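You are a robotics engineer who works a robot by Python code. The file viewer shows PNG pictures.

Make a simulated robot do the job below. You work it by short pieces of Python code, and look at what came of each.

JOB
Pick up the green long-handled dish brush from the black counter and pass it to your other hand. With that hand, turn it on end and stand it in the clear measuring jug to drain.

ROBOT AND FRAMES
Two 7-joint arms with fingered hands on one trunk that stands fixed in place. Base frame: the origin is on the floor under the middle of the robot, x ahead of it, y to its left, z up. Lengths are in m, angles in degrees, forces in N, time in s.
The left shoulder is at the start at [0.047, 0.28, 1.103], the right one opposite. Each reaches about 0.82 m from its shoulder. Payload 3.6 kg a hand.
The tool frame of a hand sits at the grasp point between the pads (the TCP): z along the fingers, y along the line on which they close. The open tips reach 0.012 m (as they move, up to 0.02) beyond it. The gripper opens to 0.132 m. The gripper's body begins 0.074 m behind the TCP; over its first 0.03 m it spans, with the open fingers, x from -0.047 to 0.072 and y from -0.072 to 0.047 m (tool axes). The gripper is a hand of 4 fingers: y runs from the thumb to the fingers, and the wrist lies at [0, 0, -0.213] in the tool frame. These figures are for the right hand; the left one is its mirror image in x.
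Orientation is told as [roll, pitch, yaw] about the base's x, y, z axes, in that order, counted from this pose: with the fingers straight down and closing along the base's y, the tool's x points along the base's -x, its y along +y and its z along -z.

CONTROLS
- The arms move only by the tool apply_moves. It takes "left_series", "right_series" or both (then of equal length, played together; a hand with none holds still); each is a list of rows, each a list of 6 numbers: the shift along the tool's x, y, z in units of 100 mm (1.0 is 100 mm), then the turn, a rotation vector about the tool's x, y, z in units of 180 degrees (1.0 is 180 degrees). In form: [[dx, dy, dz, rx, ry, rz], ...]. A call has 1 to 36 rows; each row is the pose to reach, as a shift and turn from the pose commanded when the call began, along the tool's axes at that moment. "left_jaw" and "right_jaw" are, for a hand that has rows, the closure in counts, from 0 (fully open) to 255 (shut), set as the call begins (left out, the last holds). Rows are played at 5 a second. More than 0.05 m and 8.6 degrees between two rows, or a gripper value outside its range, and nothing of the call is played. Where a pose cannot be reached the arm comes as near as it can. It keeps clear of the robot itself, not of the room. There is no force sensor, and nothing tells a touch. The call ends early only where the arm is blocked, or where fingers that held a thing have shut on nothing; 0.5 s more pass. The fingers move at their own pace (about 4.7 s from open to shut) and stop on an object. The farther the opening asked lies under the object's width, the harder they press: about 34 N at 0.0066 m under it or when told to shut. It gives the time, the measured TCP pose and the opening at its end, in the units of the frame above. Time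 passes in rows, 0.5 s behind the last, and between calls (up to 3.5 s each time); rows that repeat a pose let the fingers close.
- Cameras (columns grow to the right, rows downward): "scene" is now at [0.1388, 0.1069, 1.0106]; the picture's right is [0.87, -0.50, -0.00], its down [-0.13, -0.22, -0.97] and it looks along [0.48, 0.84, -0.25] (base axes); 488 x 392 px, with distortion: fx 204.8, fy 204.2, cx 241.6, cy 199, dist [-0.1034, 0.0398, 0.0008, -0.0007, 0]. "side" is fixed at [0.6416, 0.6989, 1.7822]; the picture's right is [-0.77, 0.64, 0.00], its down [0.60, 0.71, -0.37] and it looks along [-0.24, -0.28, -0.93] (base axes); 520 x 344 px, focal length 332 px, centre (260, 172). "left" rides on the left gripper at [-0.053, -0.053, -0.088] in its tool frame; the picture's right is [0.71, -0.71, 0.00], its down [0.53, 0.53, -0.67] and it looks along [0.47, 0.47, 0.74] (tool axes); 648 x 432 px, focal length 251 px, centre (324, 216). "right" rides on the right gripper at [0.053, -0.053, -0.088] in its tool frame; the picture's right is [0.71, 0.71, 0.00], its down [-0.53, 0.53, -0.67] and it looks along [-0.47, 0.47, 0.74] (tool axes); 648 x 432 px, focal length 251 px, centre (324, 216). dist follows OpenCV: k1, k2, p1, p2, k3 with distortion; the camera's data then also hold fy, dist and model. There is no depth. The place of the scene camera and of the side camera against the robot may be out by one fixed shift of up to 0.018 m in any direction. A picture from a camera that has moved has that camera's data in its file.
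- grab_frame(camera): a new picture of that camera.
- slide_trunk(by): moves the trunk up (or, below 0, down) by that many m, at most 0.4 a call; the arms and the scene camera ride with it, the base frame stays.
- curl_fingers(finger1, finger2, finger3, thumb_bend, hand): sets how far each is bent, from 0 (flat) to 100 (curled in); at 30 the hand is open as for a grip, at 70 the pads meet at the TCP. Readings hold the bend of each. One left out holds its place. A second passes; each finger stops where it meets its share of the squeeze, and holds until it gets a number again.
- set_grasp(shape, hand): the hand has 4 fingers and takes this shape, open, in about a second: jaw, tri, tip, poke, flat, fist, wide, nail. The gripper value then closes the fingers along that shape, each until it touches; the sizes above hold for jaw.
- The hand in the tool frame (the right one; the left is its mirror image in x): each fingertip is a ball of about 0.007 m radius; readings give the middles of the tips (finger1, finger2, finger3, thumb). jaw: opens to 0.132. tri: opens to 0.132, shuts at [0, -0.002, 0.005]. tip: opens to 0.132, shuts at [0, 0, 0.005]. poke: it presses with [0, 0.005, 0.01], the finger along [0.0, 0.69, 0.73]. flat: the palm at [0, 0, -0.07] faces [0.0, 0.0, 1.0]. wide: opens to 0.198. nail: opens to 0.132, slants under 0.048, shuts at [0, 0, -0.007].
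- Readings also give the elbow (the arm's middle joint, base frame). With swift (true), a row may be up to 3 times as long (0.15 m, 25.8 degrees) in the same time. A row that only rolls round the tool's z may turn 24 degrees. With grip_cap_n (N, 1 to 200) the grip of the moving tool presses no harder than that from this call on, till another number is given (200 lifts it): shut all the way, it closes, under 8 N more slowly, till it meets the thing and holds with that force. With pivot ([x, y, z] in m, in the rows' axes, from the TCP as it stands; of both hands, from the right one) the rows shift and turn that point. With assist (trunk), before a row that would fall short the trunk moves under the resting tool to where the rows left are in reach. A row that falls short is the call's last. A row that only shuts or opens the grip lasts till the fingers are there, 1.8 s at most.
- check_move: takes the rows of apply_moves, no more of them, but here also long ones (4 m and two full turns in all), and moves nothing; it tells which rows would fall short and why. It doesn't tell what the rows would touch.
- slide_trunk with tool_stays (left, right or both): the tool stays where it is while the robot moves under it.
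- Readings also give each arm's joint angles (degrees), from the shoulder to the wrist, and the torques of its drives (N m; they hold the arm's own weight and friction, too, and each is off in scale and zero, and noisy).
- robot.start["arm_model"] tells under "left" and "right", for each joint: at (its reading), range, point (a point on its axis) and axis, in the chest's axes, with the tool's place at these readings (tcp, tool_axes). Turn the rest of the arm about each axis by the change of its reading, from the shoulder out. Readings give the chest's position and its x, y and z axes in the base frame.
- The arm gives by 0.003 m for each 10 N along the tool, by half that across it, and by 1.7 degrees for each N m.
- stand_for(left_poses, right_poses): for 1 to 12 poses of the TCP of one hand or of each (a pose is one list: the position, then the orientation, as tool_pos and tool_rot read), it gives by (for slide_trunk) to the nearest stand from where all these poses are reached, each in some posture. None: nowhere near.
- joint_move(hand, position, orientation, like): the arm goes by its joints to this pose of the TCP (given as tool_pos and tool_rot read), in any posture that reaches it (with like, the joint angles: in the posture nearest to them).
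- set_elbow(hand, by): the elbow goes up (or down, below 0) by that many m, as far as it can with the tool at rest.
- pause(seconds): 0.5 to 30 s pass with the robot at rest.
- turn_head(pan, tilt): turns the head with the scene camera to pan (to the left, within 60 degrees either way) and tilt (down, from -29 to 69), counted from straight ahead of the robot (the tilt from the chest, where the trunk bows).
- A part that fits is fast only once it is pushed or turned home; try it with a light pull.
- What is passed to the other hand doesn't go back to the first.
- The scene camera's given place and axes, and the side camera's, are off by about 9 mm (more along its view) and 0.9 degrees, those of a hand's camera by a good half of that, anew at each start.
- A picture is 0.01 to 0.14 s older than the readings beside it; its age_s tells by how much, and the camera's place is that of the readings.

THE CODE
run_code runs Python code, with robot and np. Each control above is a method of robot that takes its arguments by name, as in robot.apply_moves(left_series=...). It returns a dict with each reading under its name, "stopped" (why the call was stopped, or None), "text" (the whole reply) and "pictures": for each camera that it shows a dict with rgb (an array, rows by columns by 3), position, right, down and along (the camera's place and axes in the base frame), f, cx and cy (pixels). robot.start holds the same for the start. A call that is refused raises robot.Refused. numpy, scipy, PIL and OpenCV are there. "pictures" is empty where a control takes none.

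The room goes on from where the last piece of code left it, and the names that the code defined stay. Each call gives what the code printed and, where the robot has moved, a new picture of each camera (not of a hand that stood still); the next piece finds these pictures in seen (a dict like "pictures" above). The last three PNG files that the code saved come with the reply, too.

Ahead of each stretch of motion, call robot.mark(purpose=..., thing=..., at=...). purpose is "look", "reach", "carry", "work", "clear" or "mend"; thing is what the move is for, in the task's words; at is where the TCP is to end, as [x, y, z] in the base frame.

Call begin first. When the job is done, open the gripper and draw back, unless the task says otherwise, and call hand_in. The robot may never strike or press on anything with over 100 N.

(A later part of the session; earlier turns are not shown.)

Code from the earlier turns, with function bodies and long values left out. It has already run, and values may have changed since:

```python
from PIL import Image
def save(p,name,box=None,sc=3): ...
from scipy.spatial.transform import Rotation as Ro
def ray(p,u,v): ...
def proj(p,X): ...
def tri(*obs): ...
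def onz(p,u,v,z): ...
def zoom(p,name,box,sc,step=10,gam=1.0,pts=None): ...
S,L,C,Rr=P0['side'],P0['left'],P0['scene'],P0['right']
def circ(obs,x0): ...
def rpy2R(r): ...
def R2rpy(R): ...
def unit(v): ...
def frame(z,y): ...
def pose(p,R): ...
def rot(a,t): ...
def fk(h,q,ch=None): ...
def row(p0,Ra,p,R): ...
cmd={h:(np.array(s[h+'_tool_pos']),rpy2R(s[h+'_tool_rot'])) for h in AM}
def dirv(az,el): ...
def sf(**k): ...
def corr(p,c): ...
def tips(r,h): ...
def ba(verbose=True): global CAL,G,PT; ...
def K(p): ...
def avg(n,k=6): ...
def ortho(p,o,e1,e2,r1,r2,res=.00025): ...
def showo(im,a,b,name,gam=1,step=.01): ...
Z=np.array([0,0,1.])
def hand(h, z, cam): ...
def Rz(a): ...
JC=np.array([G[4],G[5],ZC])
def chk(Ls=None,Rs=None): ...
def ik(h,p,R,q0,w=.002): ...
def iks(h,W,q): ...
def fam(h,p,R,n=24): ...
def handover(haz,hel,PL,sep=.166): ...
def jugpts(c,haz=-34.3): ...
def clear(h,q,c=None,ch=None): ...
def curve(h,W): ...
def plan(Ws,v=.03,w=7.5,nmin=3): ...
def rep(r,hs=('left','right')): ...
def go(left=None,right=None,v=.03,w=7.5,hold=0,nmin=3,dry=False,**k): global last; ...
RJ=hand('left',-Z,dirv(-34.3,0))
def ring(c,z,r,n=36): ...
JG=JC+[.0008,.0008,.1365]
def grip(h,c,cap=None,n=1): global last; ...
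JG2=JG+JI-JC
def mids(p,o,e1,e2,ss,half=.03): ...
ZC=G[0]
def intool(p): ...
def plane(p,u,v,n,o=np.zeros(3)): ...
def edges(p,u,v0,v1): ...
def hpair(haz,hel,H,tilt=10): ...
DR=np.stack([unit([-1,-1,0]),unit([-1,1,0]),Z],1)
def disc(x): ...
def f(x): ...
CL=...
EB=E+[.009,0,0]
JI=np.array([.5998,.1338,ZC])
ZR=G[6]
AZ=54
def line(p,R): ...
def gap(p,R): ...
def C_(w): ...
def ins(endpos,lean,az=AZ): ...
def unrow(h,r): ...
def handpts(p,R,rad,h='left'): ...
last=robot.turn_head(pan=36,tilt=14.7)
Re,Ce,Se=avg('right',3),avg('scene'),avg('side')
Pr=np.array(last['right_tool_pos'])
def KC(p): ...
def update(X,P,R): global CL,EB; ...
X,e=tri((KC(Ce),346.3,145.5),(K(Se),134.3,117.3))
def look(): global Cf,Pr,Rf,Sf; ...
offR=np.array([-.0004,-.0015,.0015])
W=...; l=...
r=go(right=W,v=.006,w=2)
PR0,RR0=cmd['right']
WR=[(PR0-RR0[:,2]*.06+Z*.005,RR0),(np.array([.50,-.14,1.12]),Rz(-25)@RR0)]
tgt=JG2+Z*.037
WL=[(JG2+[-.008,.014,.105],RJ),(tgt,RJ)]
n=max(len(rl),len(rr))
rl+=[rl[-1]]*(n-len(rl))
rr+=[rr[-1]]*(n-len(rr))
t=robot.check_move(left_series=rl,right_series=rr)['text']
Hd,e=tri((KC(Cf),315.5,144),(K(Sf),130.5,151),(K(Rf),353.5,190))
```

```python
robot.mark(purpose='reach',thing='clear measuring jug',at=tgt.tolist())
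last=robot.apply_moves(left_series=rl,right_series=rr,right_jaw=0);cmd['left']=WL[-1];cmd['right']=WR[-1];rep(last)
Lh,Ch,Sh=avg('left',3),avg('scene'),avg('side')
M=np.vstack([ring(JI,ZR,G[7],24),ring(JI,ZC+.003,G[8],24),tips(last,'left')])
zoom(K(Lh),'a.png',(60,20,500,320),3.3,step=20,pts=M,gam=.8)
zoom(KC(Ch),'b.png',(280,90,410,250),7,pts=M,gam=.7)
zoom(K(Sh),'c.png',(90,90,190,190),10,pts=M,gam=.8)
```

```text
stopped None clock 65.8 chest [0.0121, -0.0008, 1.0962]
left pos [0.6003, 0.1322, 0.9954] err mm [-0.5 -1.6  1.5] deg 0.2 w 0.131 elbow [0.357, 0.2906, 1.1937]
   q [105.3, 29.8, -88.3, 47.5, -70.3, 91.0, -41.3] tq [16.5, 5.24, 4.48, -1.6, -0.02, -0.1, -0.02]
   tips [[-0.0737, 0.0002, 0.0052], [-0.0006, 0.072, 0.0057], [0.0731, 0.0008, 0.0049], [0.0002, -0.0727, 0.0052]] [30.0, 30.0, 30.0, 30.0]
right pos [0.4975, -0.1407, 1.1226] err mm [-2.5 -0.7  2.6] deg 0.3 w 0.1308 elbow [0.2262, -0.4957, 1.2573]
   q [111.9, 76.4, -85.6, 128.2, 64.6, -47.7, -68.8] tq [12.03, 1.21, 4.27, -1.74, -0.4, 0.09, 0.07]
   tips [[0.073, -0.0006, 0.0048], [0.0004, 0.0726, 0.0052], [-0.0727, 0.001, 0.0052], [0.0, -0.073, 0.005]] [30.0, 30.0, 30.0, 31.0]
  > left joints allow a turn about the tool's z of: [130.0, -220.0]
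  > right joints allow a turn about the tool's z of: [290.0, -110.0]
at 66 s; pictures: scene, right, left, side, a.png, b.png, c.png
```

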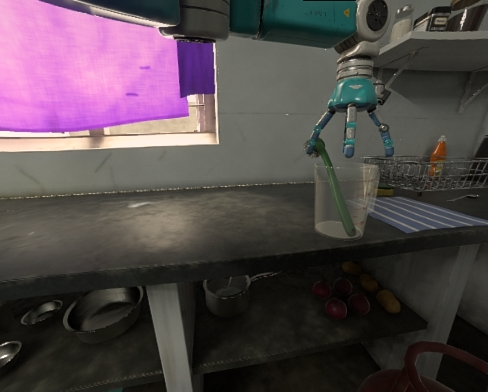

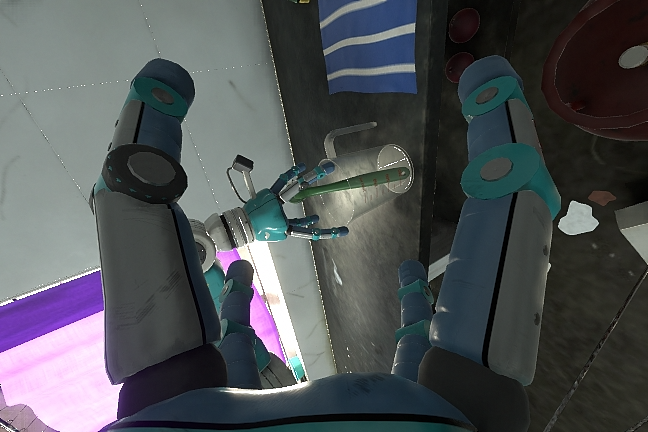

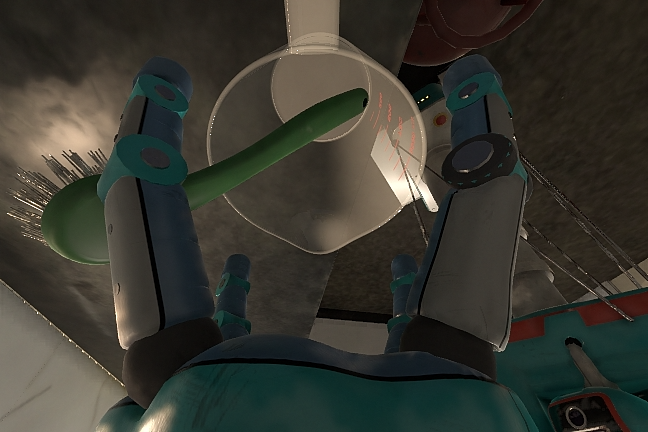

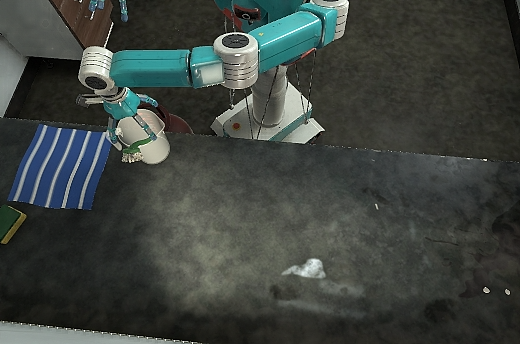

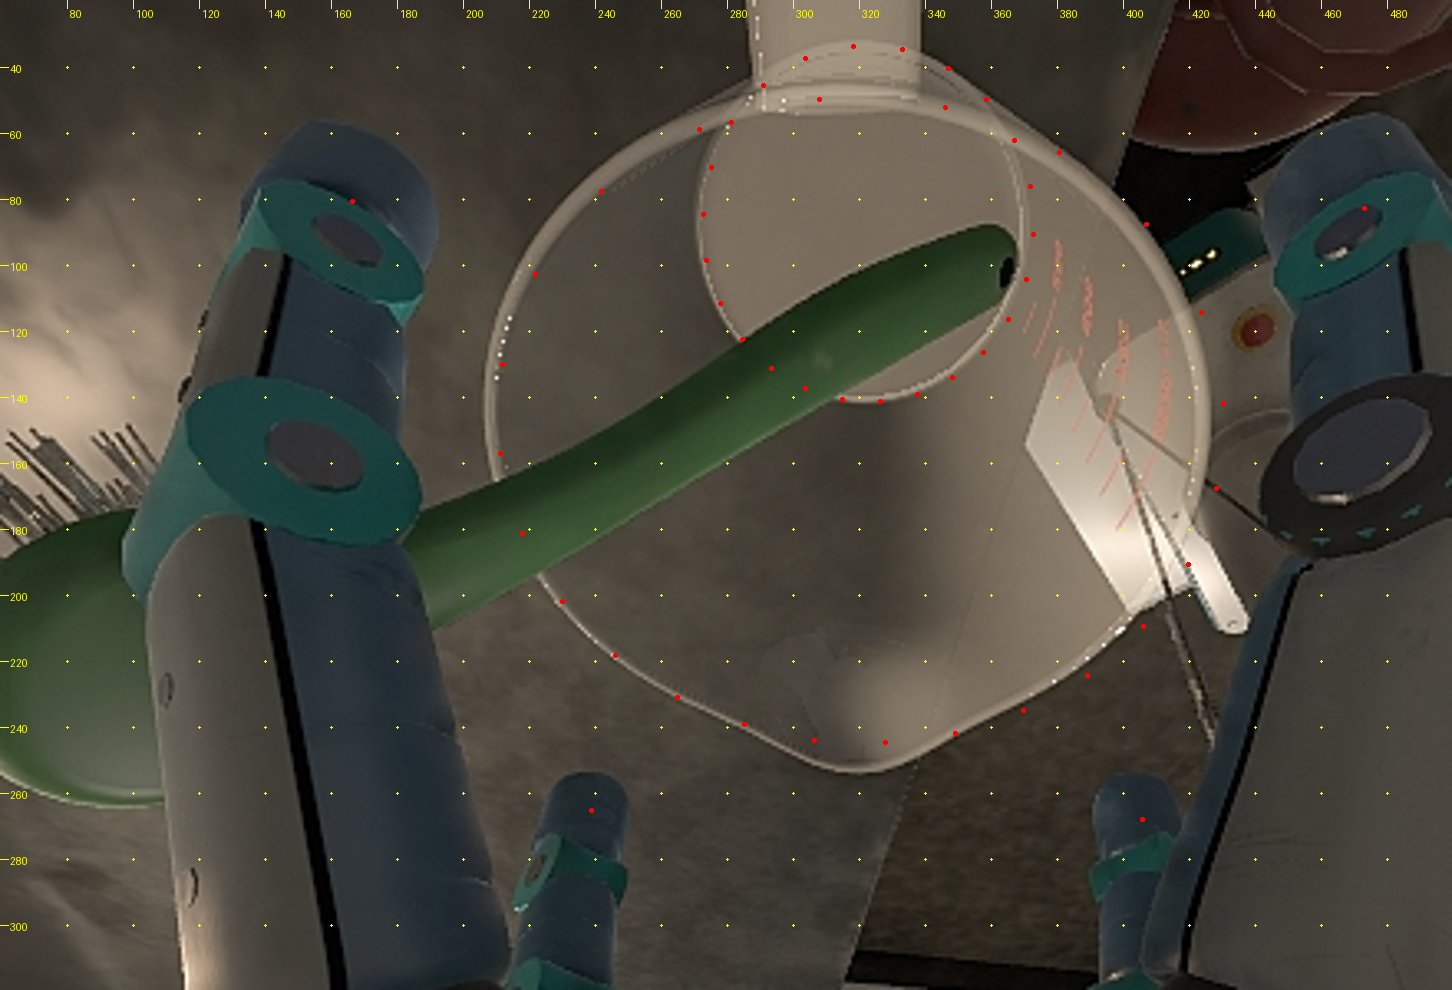

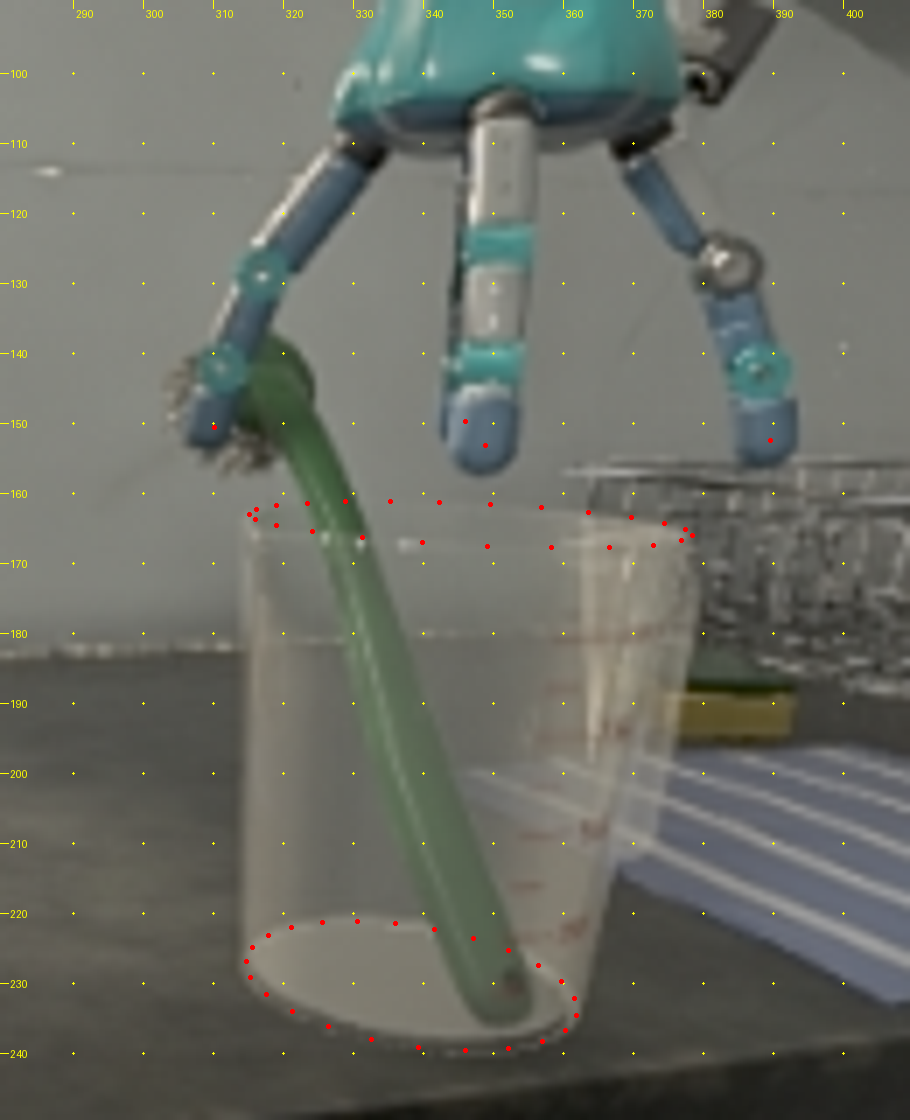

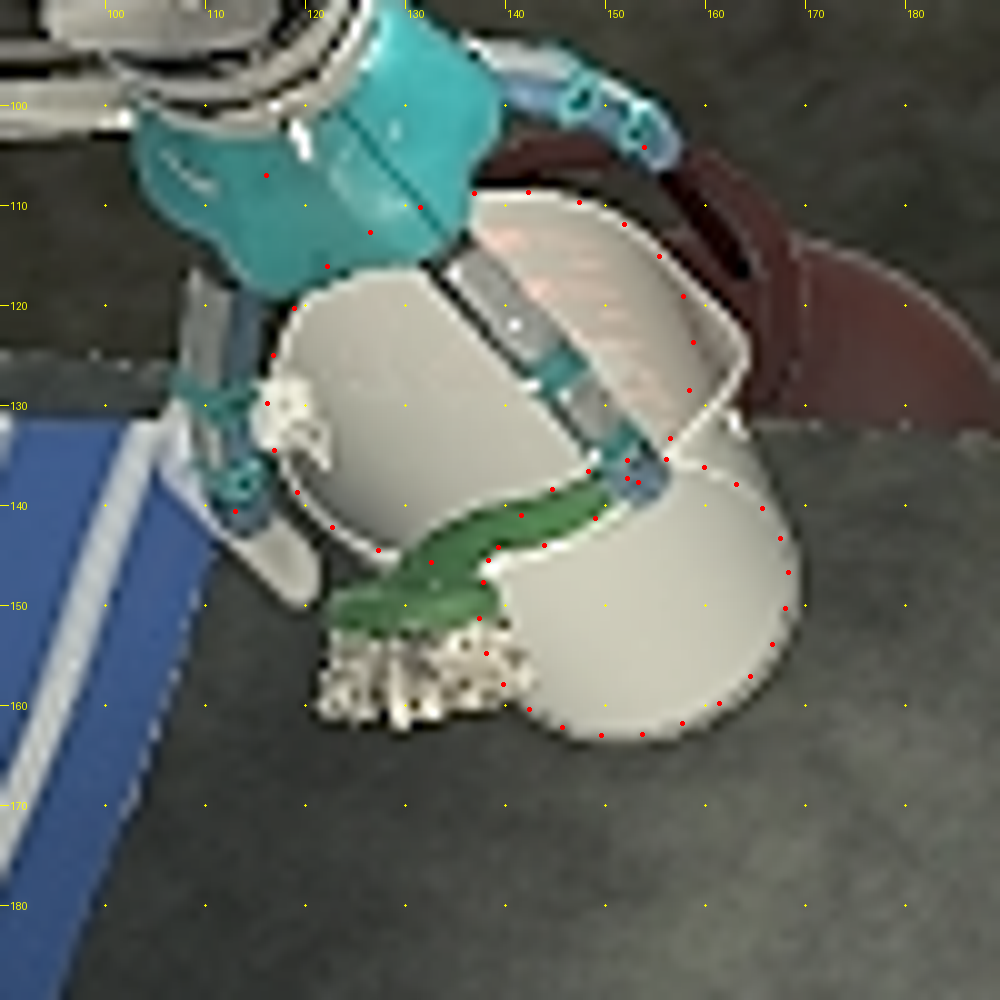

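```python
JG3=JG2+[.0003,.0005,-.001]
robot.mark(purpose='reach',thing='clear measuring jug',at=JG3.tolist())
go(left=[(JG3,RJ)],v=.015)
grip('left',255,15);Lg2=avg('left',2);zg=last['left_tool_pos'][2]
if .11<last['left_grip_width']<.12:
    robot.mark(purpose='carry',thing='clear measuring jug',at=JG.tolist())
    go(left=[(JG3+[-.001,.006,.026],RJ)],v=.011)
p=avg('left',2)
Image.fromarray(np.hstack([Lg2['rgb'][:340,40:500],p['rgb'][:340,40:500]]).astype(np.uint8)).resize((1564,578)).save('a.png')
```

```text
4 rows; every row is in reach
stopped None clock 67.0 chest [0.0121, -0.0008, 1.0962]
left pos [0.6, 0.1334, 0.9577] err mm [-1.1 -0.9  1.8] deg 0.2 w 0.131 elbow [0.3567, 0.2967, 1.1776]
   q [102.1, 30.0, -89.0, 50.5, -71.8, 87.2, -39.8] tq [16.54, 4.45, 4.63, -1.96, -0.04, -0.13, -0.05]
   tips [[-0.0737, 0.0002, 0.0052], [-0.0006, 0.072, 0.0057], [0.0731, 0.0008, 0.0049], [0.0002, -0.0727, 0.0052]] [30.0, 30.0, 30.0, 30.0]
  > left joints allow a turn about the tool's z of: [130.0, -220.0]
stopped None clock 68.6 chest [0.0121, -0.0008, 1.0962]
left pos [0.5999, 0.1331, 0.9578] err mm [-1.2 -1.2  1.9] deg 0.1 w 0.1139 elbow [0.3567, 0.2967, 1.1776]
   q [102.1, 30.0, -89.0, 50.5, -71.7, 87.2, -39.8] tq [17.16, 4.61, 4.73, -2.14, -0.12, 0.01, -0.05]
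   tips [[-0.0651, -0.0001, 0.0053], [0.0001, 0.0633, 0.0041], [0.0625, 0.0002, 0.0051], [0.0001, -0.0626, 0.0066]] [35.0, 35.0, 37.0, 36.0]
  > left joints allow a turn about the tool's z of: [130.0, -220.0]
4 rows; every row is in reach
stopped None clock 69.7 chest [0.0123, -0.0007, 1.0962]
left pos [0.5993, 0.1384, 0.9833] err mm [-0.8 -1.9  1.4] deg 0.1 w 0.1138 elbow [0.3558, 0.2974, 1.191]
   q [104.0, 31.0, -88.2, 49.9, -70.9, 89.7, -40.6] tq [17.88, 5.38, 5.16, -1.77, -0.04, 0.0, 0.0]
   tips [[-0.0639, 0.0004, 0.0063], [0.0001, 0.0633, 0.0041], [0.0625, 0.0002, 0.0051], [0.0001, -0.0626, 0.0066]] [35.0, 35.0, 37.0, 36.0]
  > left joints allow a turn about the tool's z of: [130.0, -220.0]
at 70 s; pictures: scene, left, side, a.png
```

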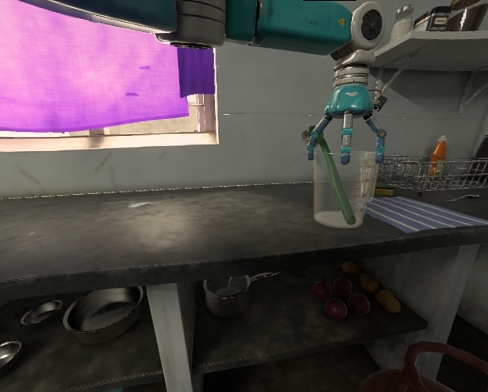

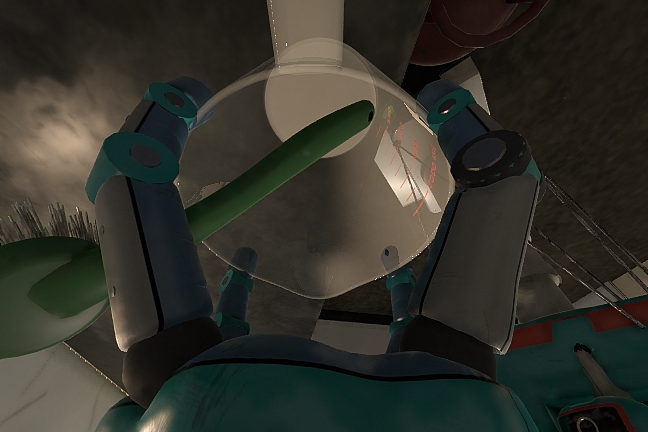

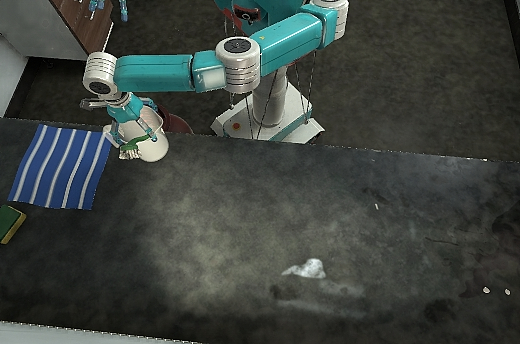

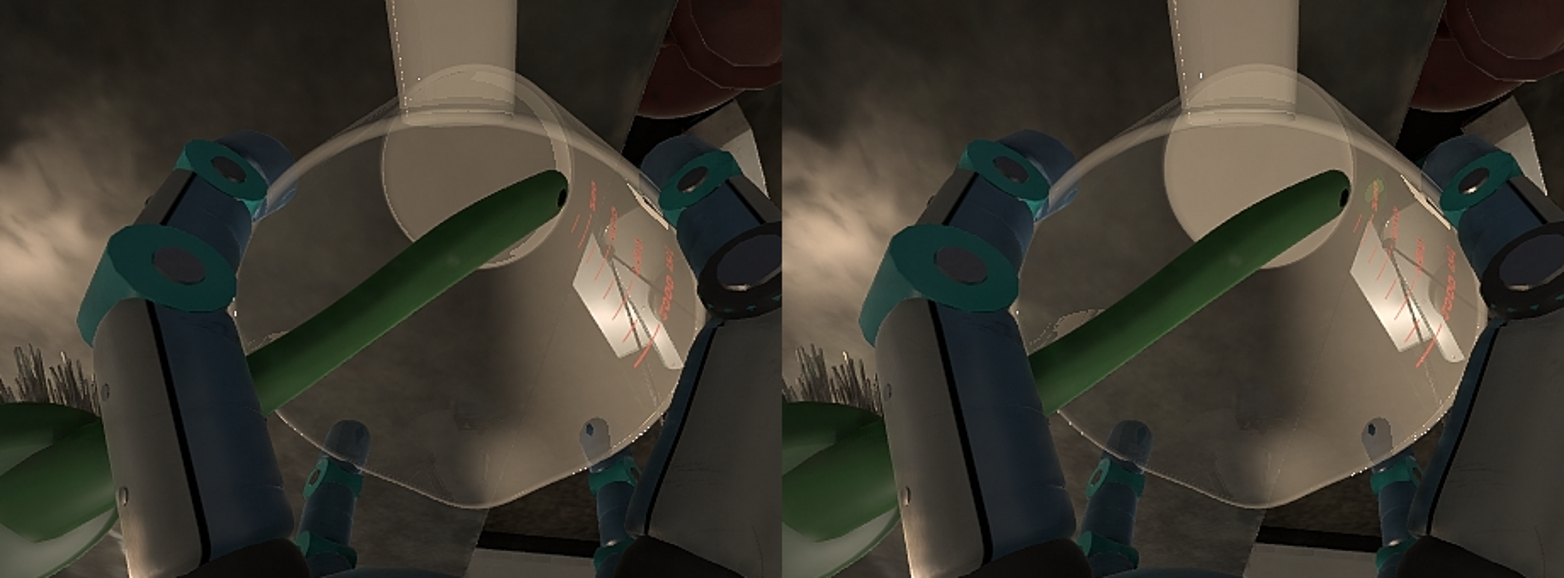

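```python
robot.mark(purpose='carry',thing='clear measuring jug',at=JG.tolist())
r=go(left=[((JG+JG2)/2+[.01,.01,.028],RJ),(JG+[.005,-.007,.022],RJ),(JG+Z*.005,RJ)],v=.026)
if r and r['stopped'] is None:
    go(left=[(JG-Z*.0018,RJ)],v=.004,nmin=2)
```

```text
30 rows; every row is in reach
stopped None clock 76.2 chest [0.0117, -0.0006, 1.0964]
left pos [0.2919, 0.5732, 0.9641] err mm [-0.7 -0.4  2.2] deg 0.1 w 0.1137 elbow [0.0023, 0.5726, 1.2035]
   q [93.9, 122.4, -96.2, 111.5, -75.0, 83.3, -73.8] tq [3.69, 0.2, 6.83, -1.58, -0.04, -0.08, 0.0]
   tips [[-0.0639, 0.0004, 0.0063], [0.0001, 0.0633, 0.0041], [0.0625, 0.0002, 0.0051], [0.0001, -0.0626, 0.0066]] [35.0, 35.0, 37.0, 36.0]
  > left joints allow a turn about the tool's z of: [100.0, -240.0]
2 rows; every row is in reach
stopped None clock 77.1 chest [0.0116, -0.0008, 1.0965]
left pos [0.2933, 0.5739, 0.958] err mm [0.7 0.3 2.9] deg 0.2 w 0.1135 elbow [0.0054, 0.5724, 1.2021]
   q [93.3, 122.1, -96.7, 111.7, -75.4, 82.2, -73.6] tq [3.18, 1.02, 5.5, -1.2, 0.1, 0.12, -0.04]
   tips [[-0.0639, 0.0004, 0.0063], [0.0001, 0.0633, 0.0041], [0.0625, 0.0002, 0.0051], [0.0001, -0.0626, 0.0066]] [35.0, 35.0, 37.0, 36.0]
  > left joints allow a turn about the tool's z of: [100.0, -240.0]
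at 77 s; pictures: scene, left, side
```

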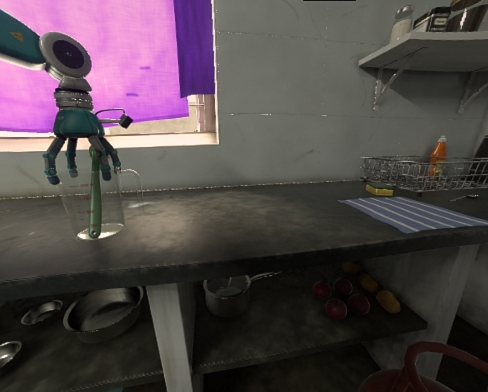

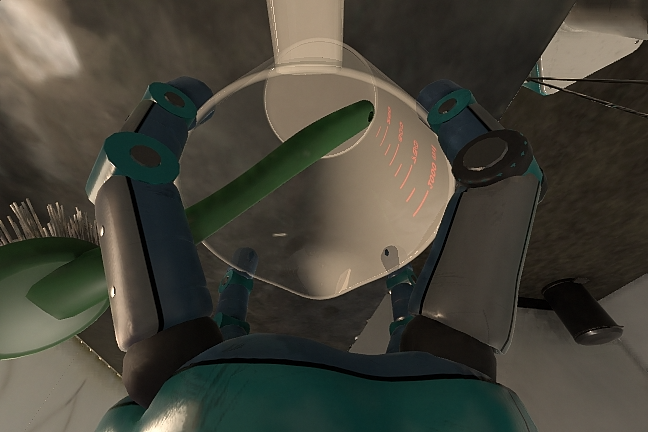

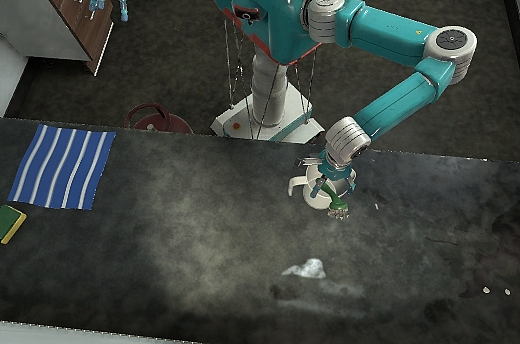

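```python
fin_=np.array([.36,.44,1.12])
robot.mark(purpose='clear',thing='clear measuring jug',at=fin_.tolist())
grip('left',0)
go(left=[(JG+Z*.10,RJ),(fin_,RJ)],v=.028)
Lz,Cz,Sz=avg('left',3),avg('scene'),avg('side')
Image.fromarray(np.hstack([S['rgb'][135:235,270:380],Sz['rgb'][135:235,270:380]]).astype(np.uint8)).resize((1540,700),Image.BICUBIC).save('a.png')
zoom(K(Lz),'b.png',(150,80,450,330),4,step=20,pts=np.vstack([ring(JC,ZR,G[7],24),ring(JC,ZC+.003,G[8],24)]),gam=.8)
zoom(K(Cz),'c.png',(40,125,170,255),7,step=20,gam=.8)
```

```text
stopped None clock 78.2 chest [0.0116, -0.0007, 1.0964]
left pos [0.2922, 0.5735, 0.9561] err mm [-0.4 -0.1  1. ] deg 0.2 w 0.1311 elbow [0.0054, 0.5724, 1.2021]
   q [93.1, 122.1, -96.9, 111.8, -75.4, 81.9, -73.6] tq [3.6, 1.09, 6.18, -1.53, 0.01, -0.06, -0.04]
   tips [[-0.073, -0.0007, 0.0054], [0.0009, 0.0723, 0.0051], [0.0725, -0.0003, 0.0056], [-0.0003, -0.0732, 0.0045]] [30.0, 30.0, 30.0, 30.0]
  > left joints allow a turn about the tool's z of: [100.0, -240.0]
16 rows; every row is in reach
stopped None clock 81.9 chest [0.0118, -0.0008, 1.0958]
left pos [0.3585, 0.44, 1.1223] err mm [-1.5  0.   2.3] deg 0.2 w 0.1316 elbow [0.114, 0.5598, 1.2309]
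   q [108.4, 100.5, -77.1, 105.7, -63.6, 108.3, -47.3] tq [6.66, -1.42, 5.6, -2.34, -0.11, -0.16, -0.04]
   tips [[-0.073, -0.0007, 0.0054], [0.0009, 0.0723, 0.0051], [0.0725, -0.0003, 0.0056], [-0.0003, -0.0732, 0.0045]] [30.0, 30.0, 30.0, 30.0]
  > left joints allow a turn about the tool's z of: [120.0, -220.0]
at 82 s; pictures: scene, left, side, a.png, b.png, c.png
```

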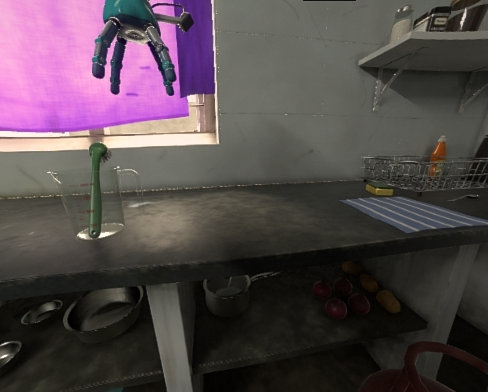

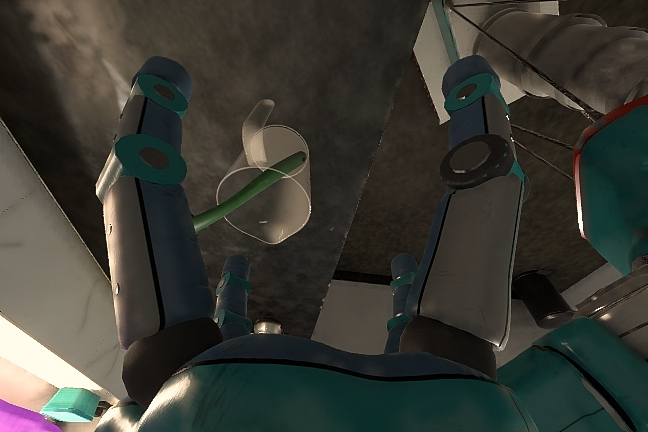

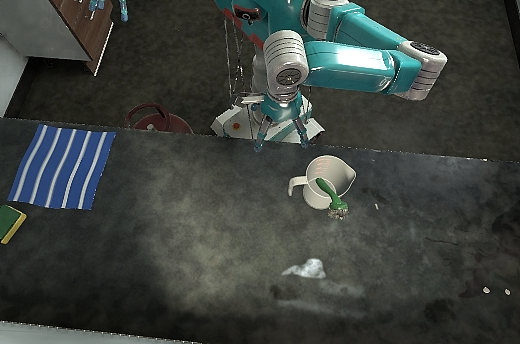

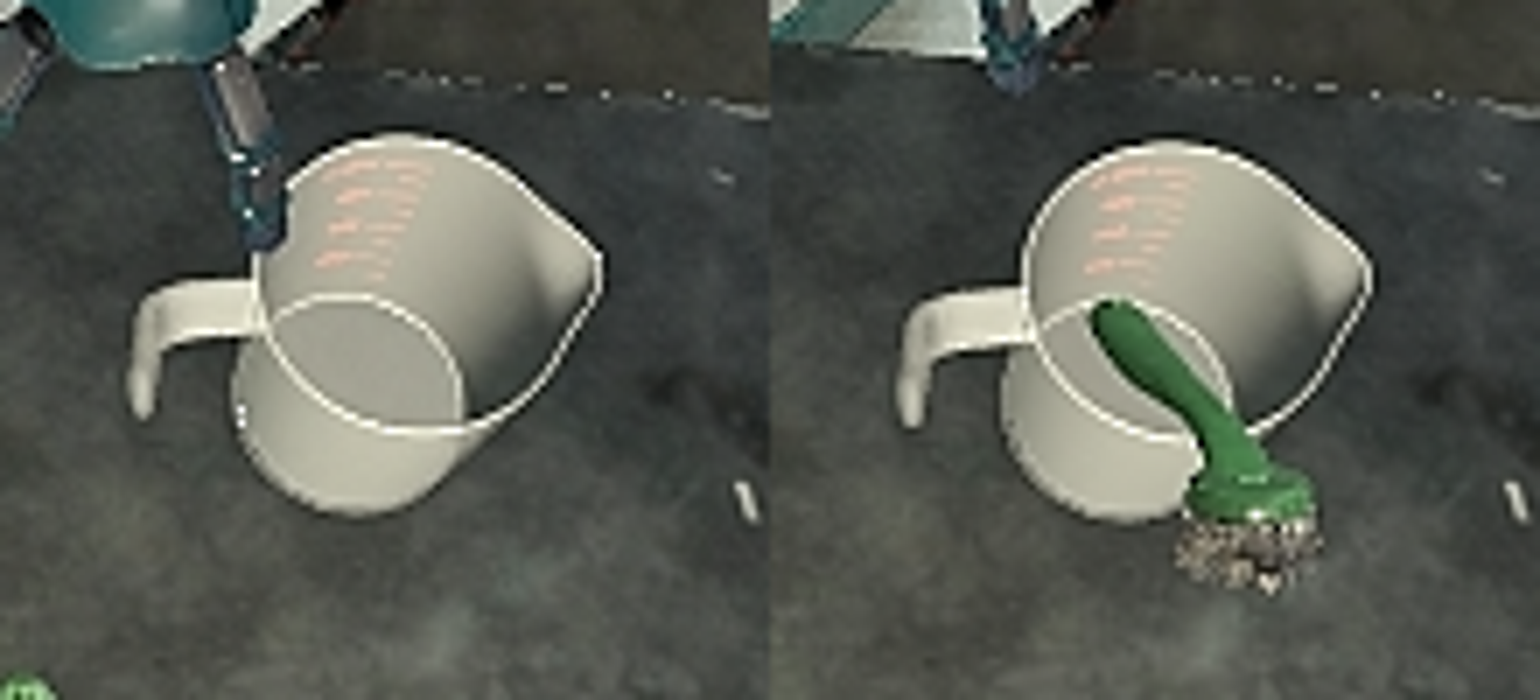

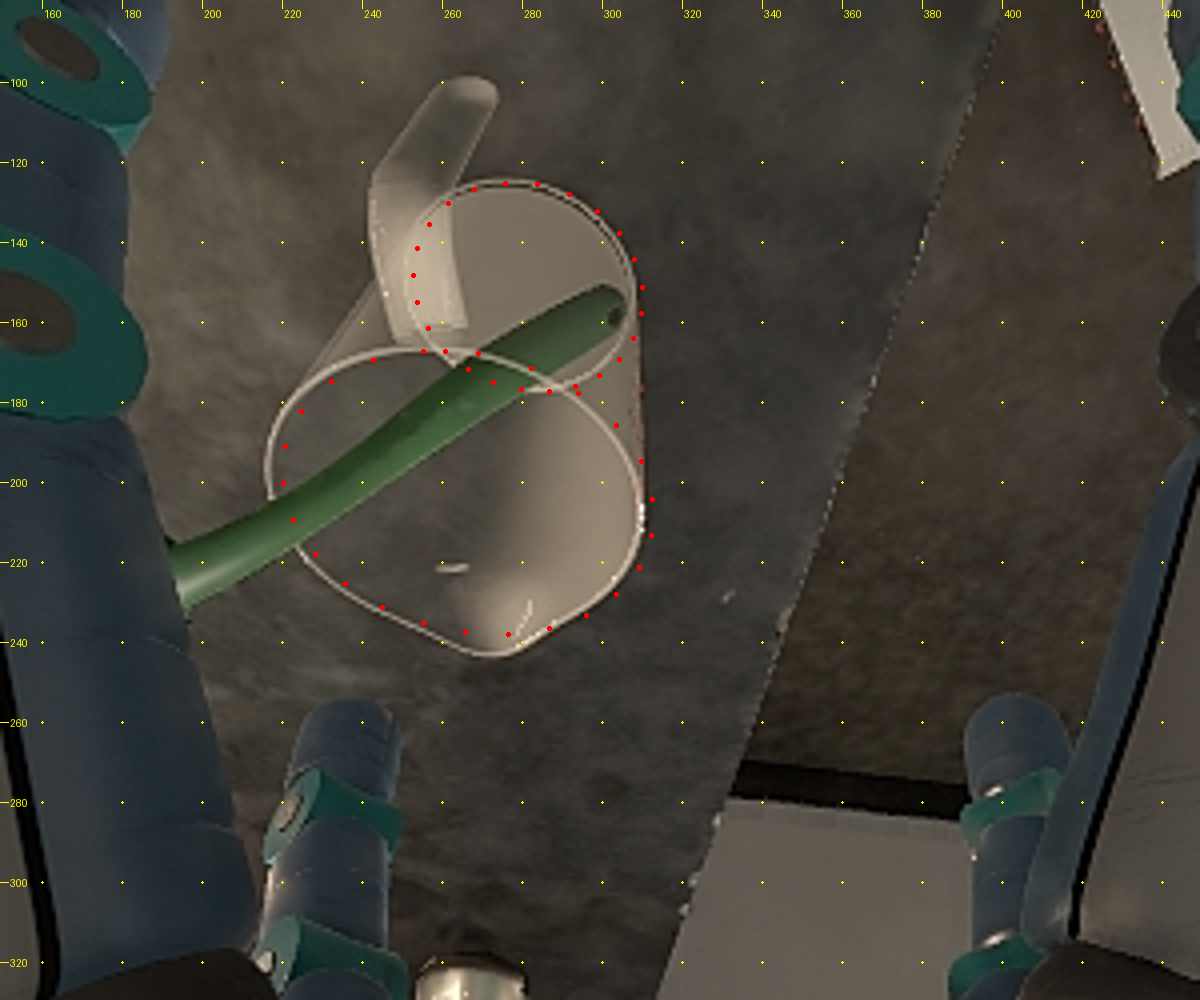

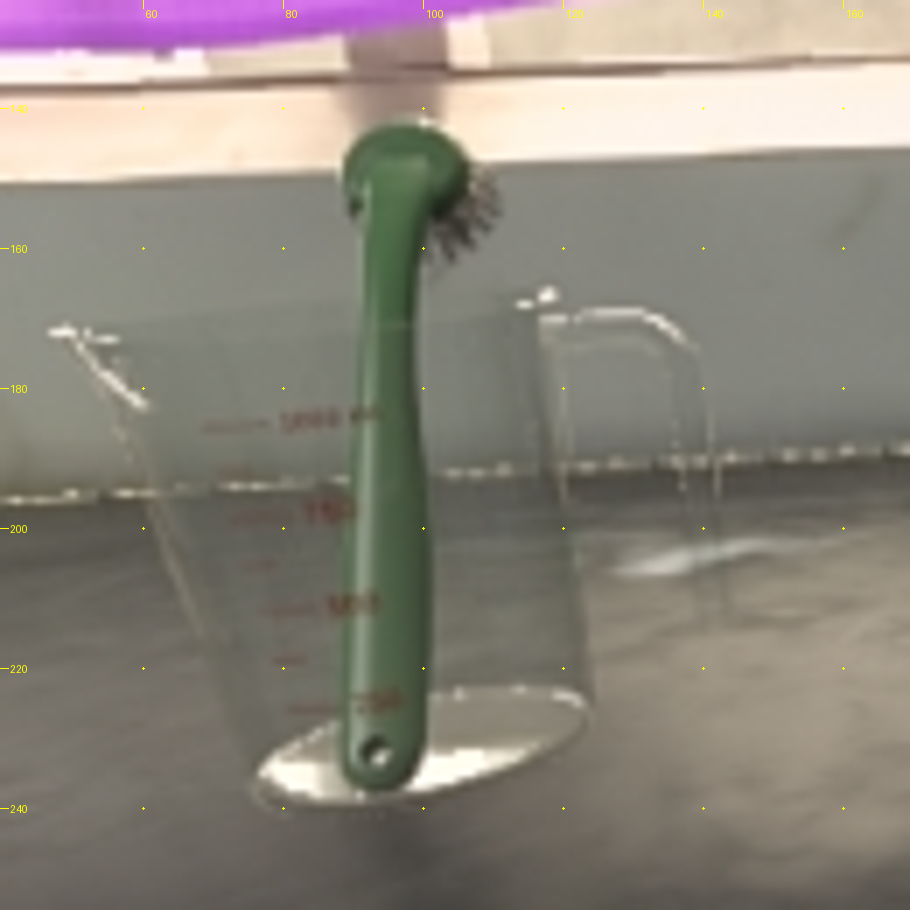

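Request:
hand_in()

```text
Handed in.
```

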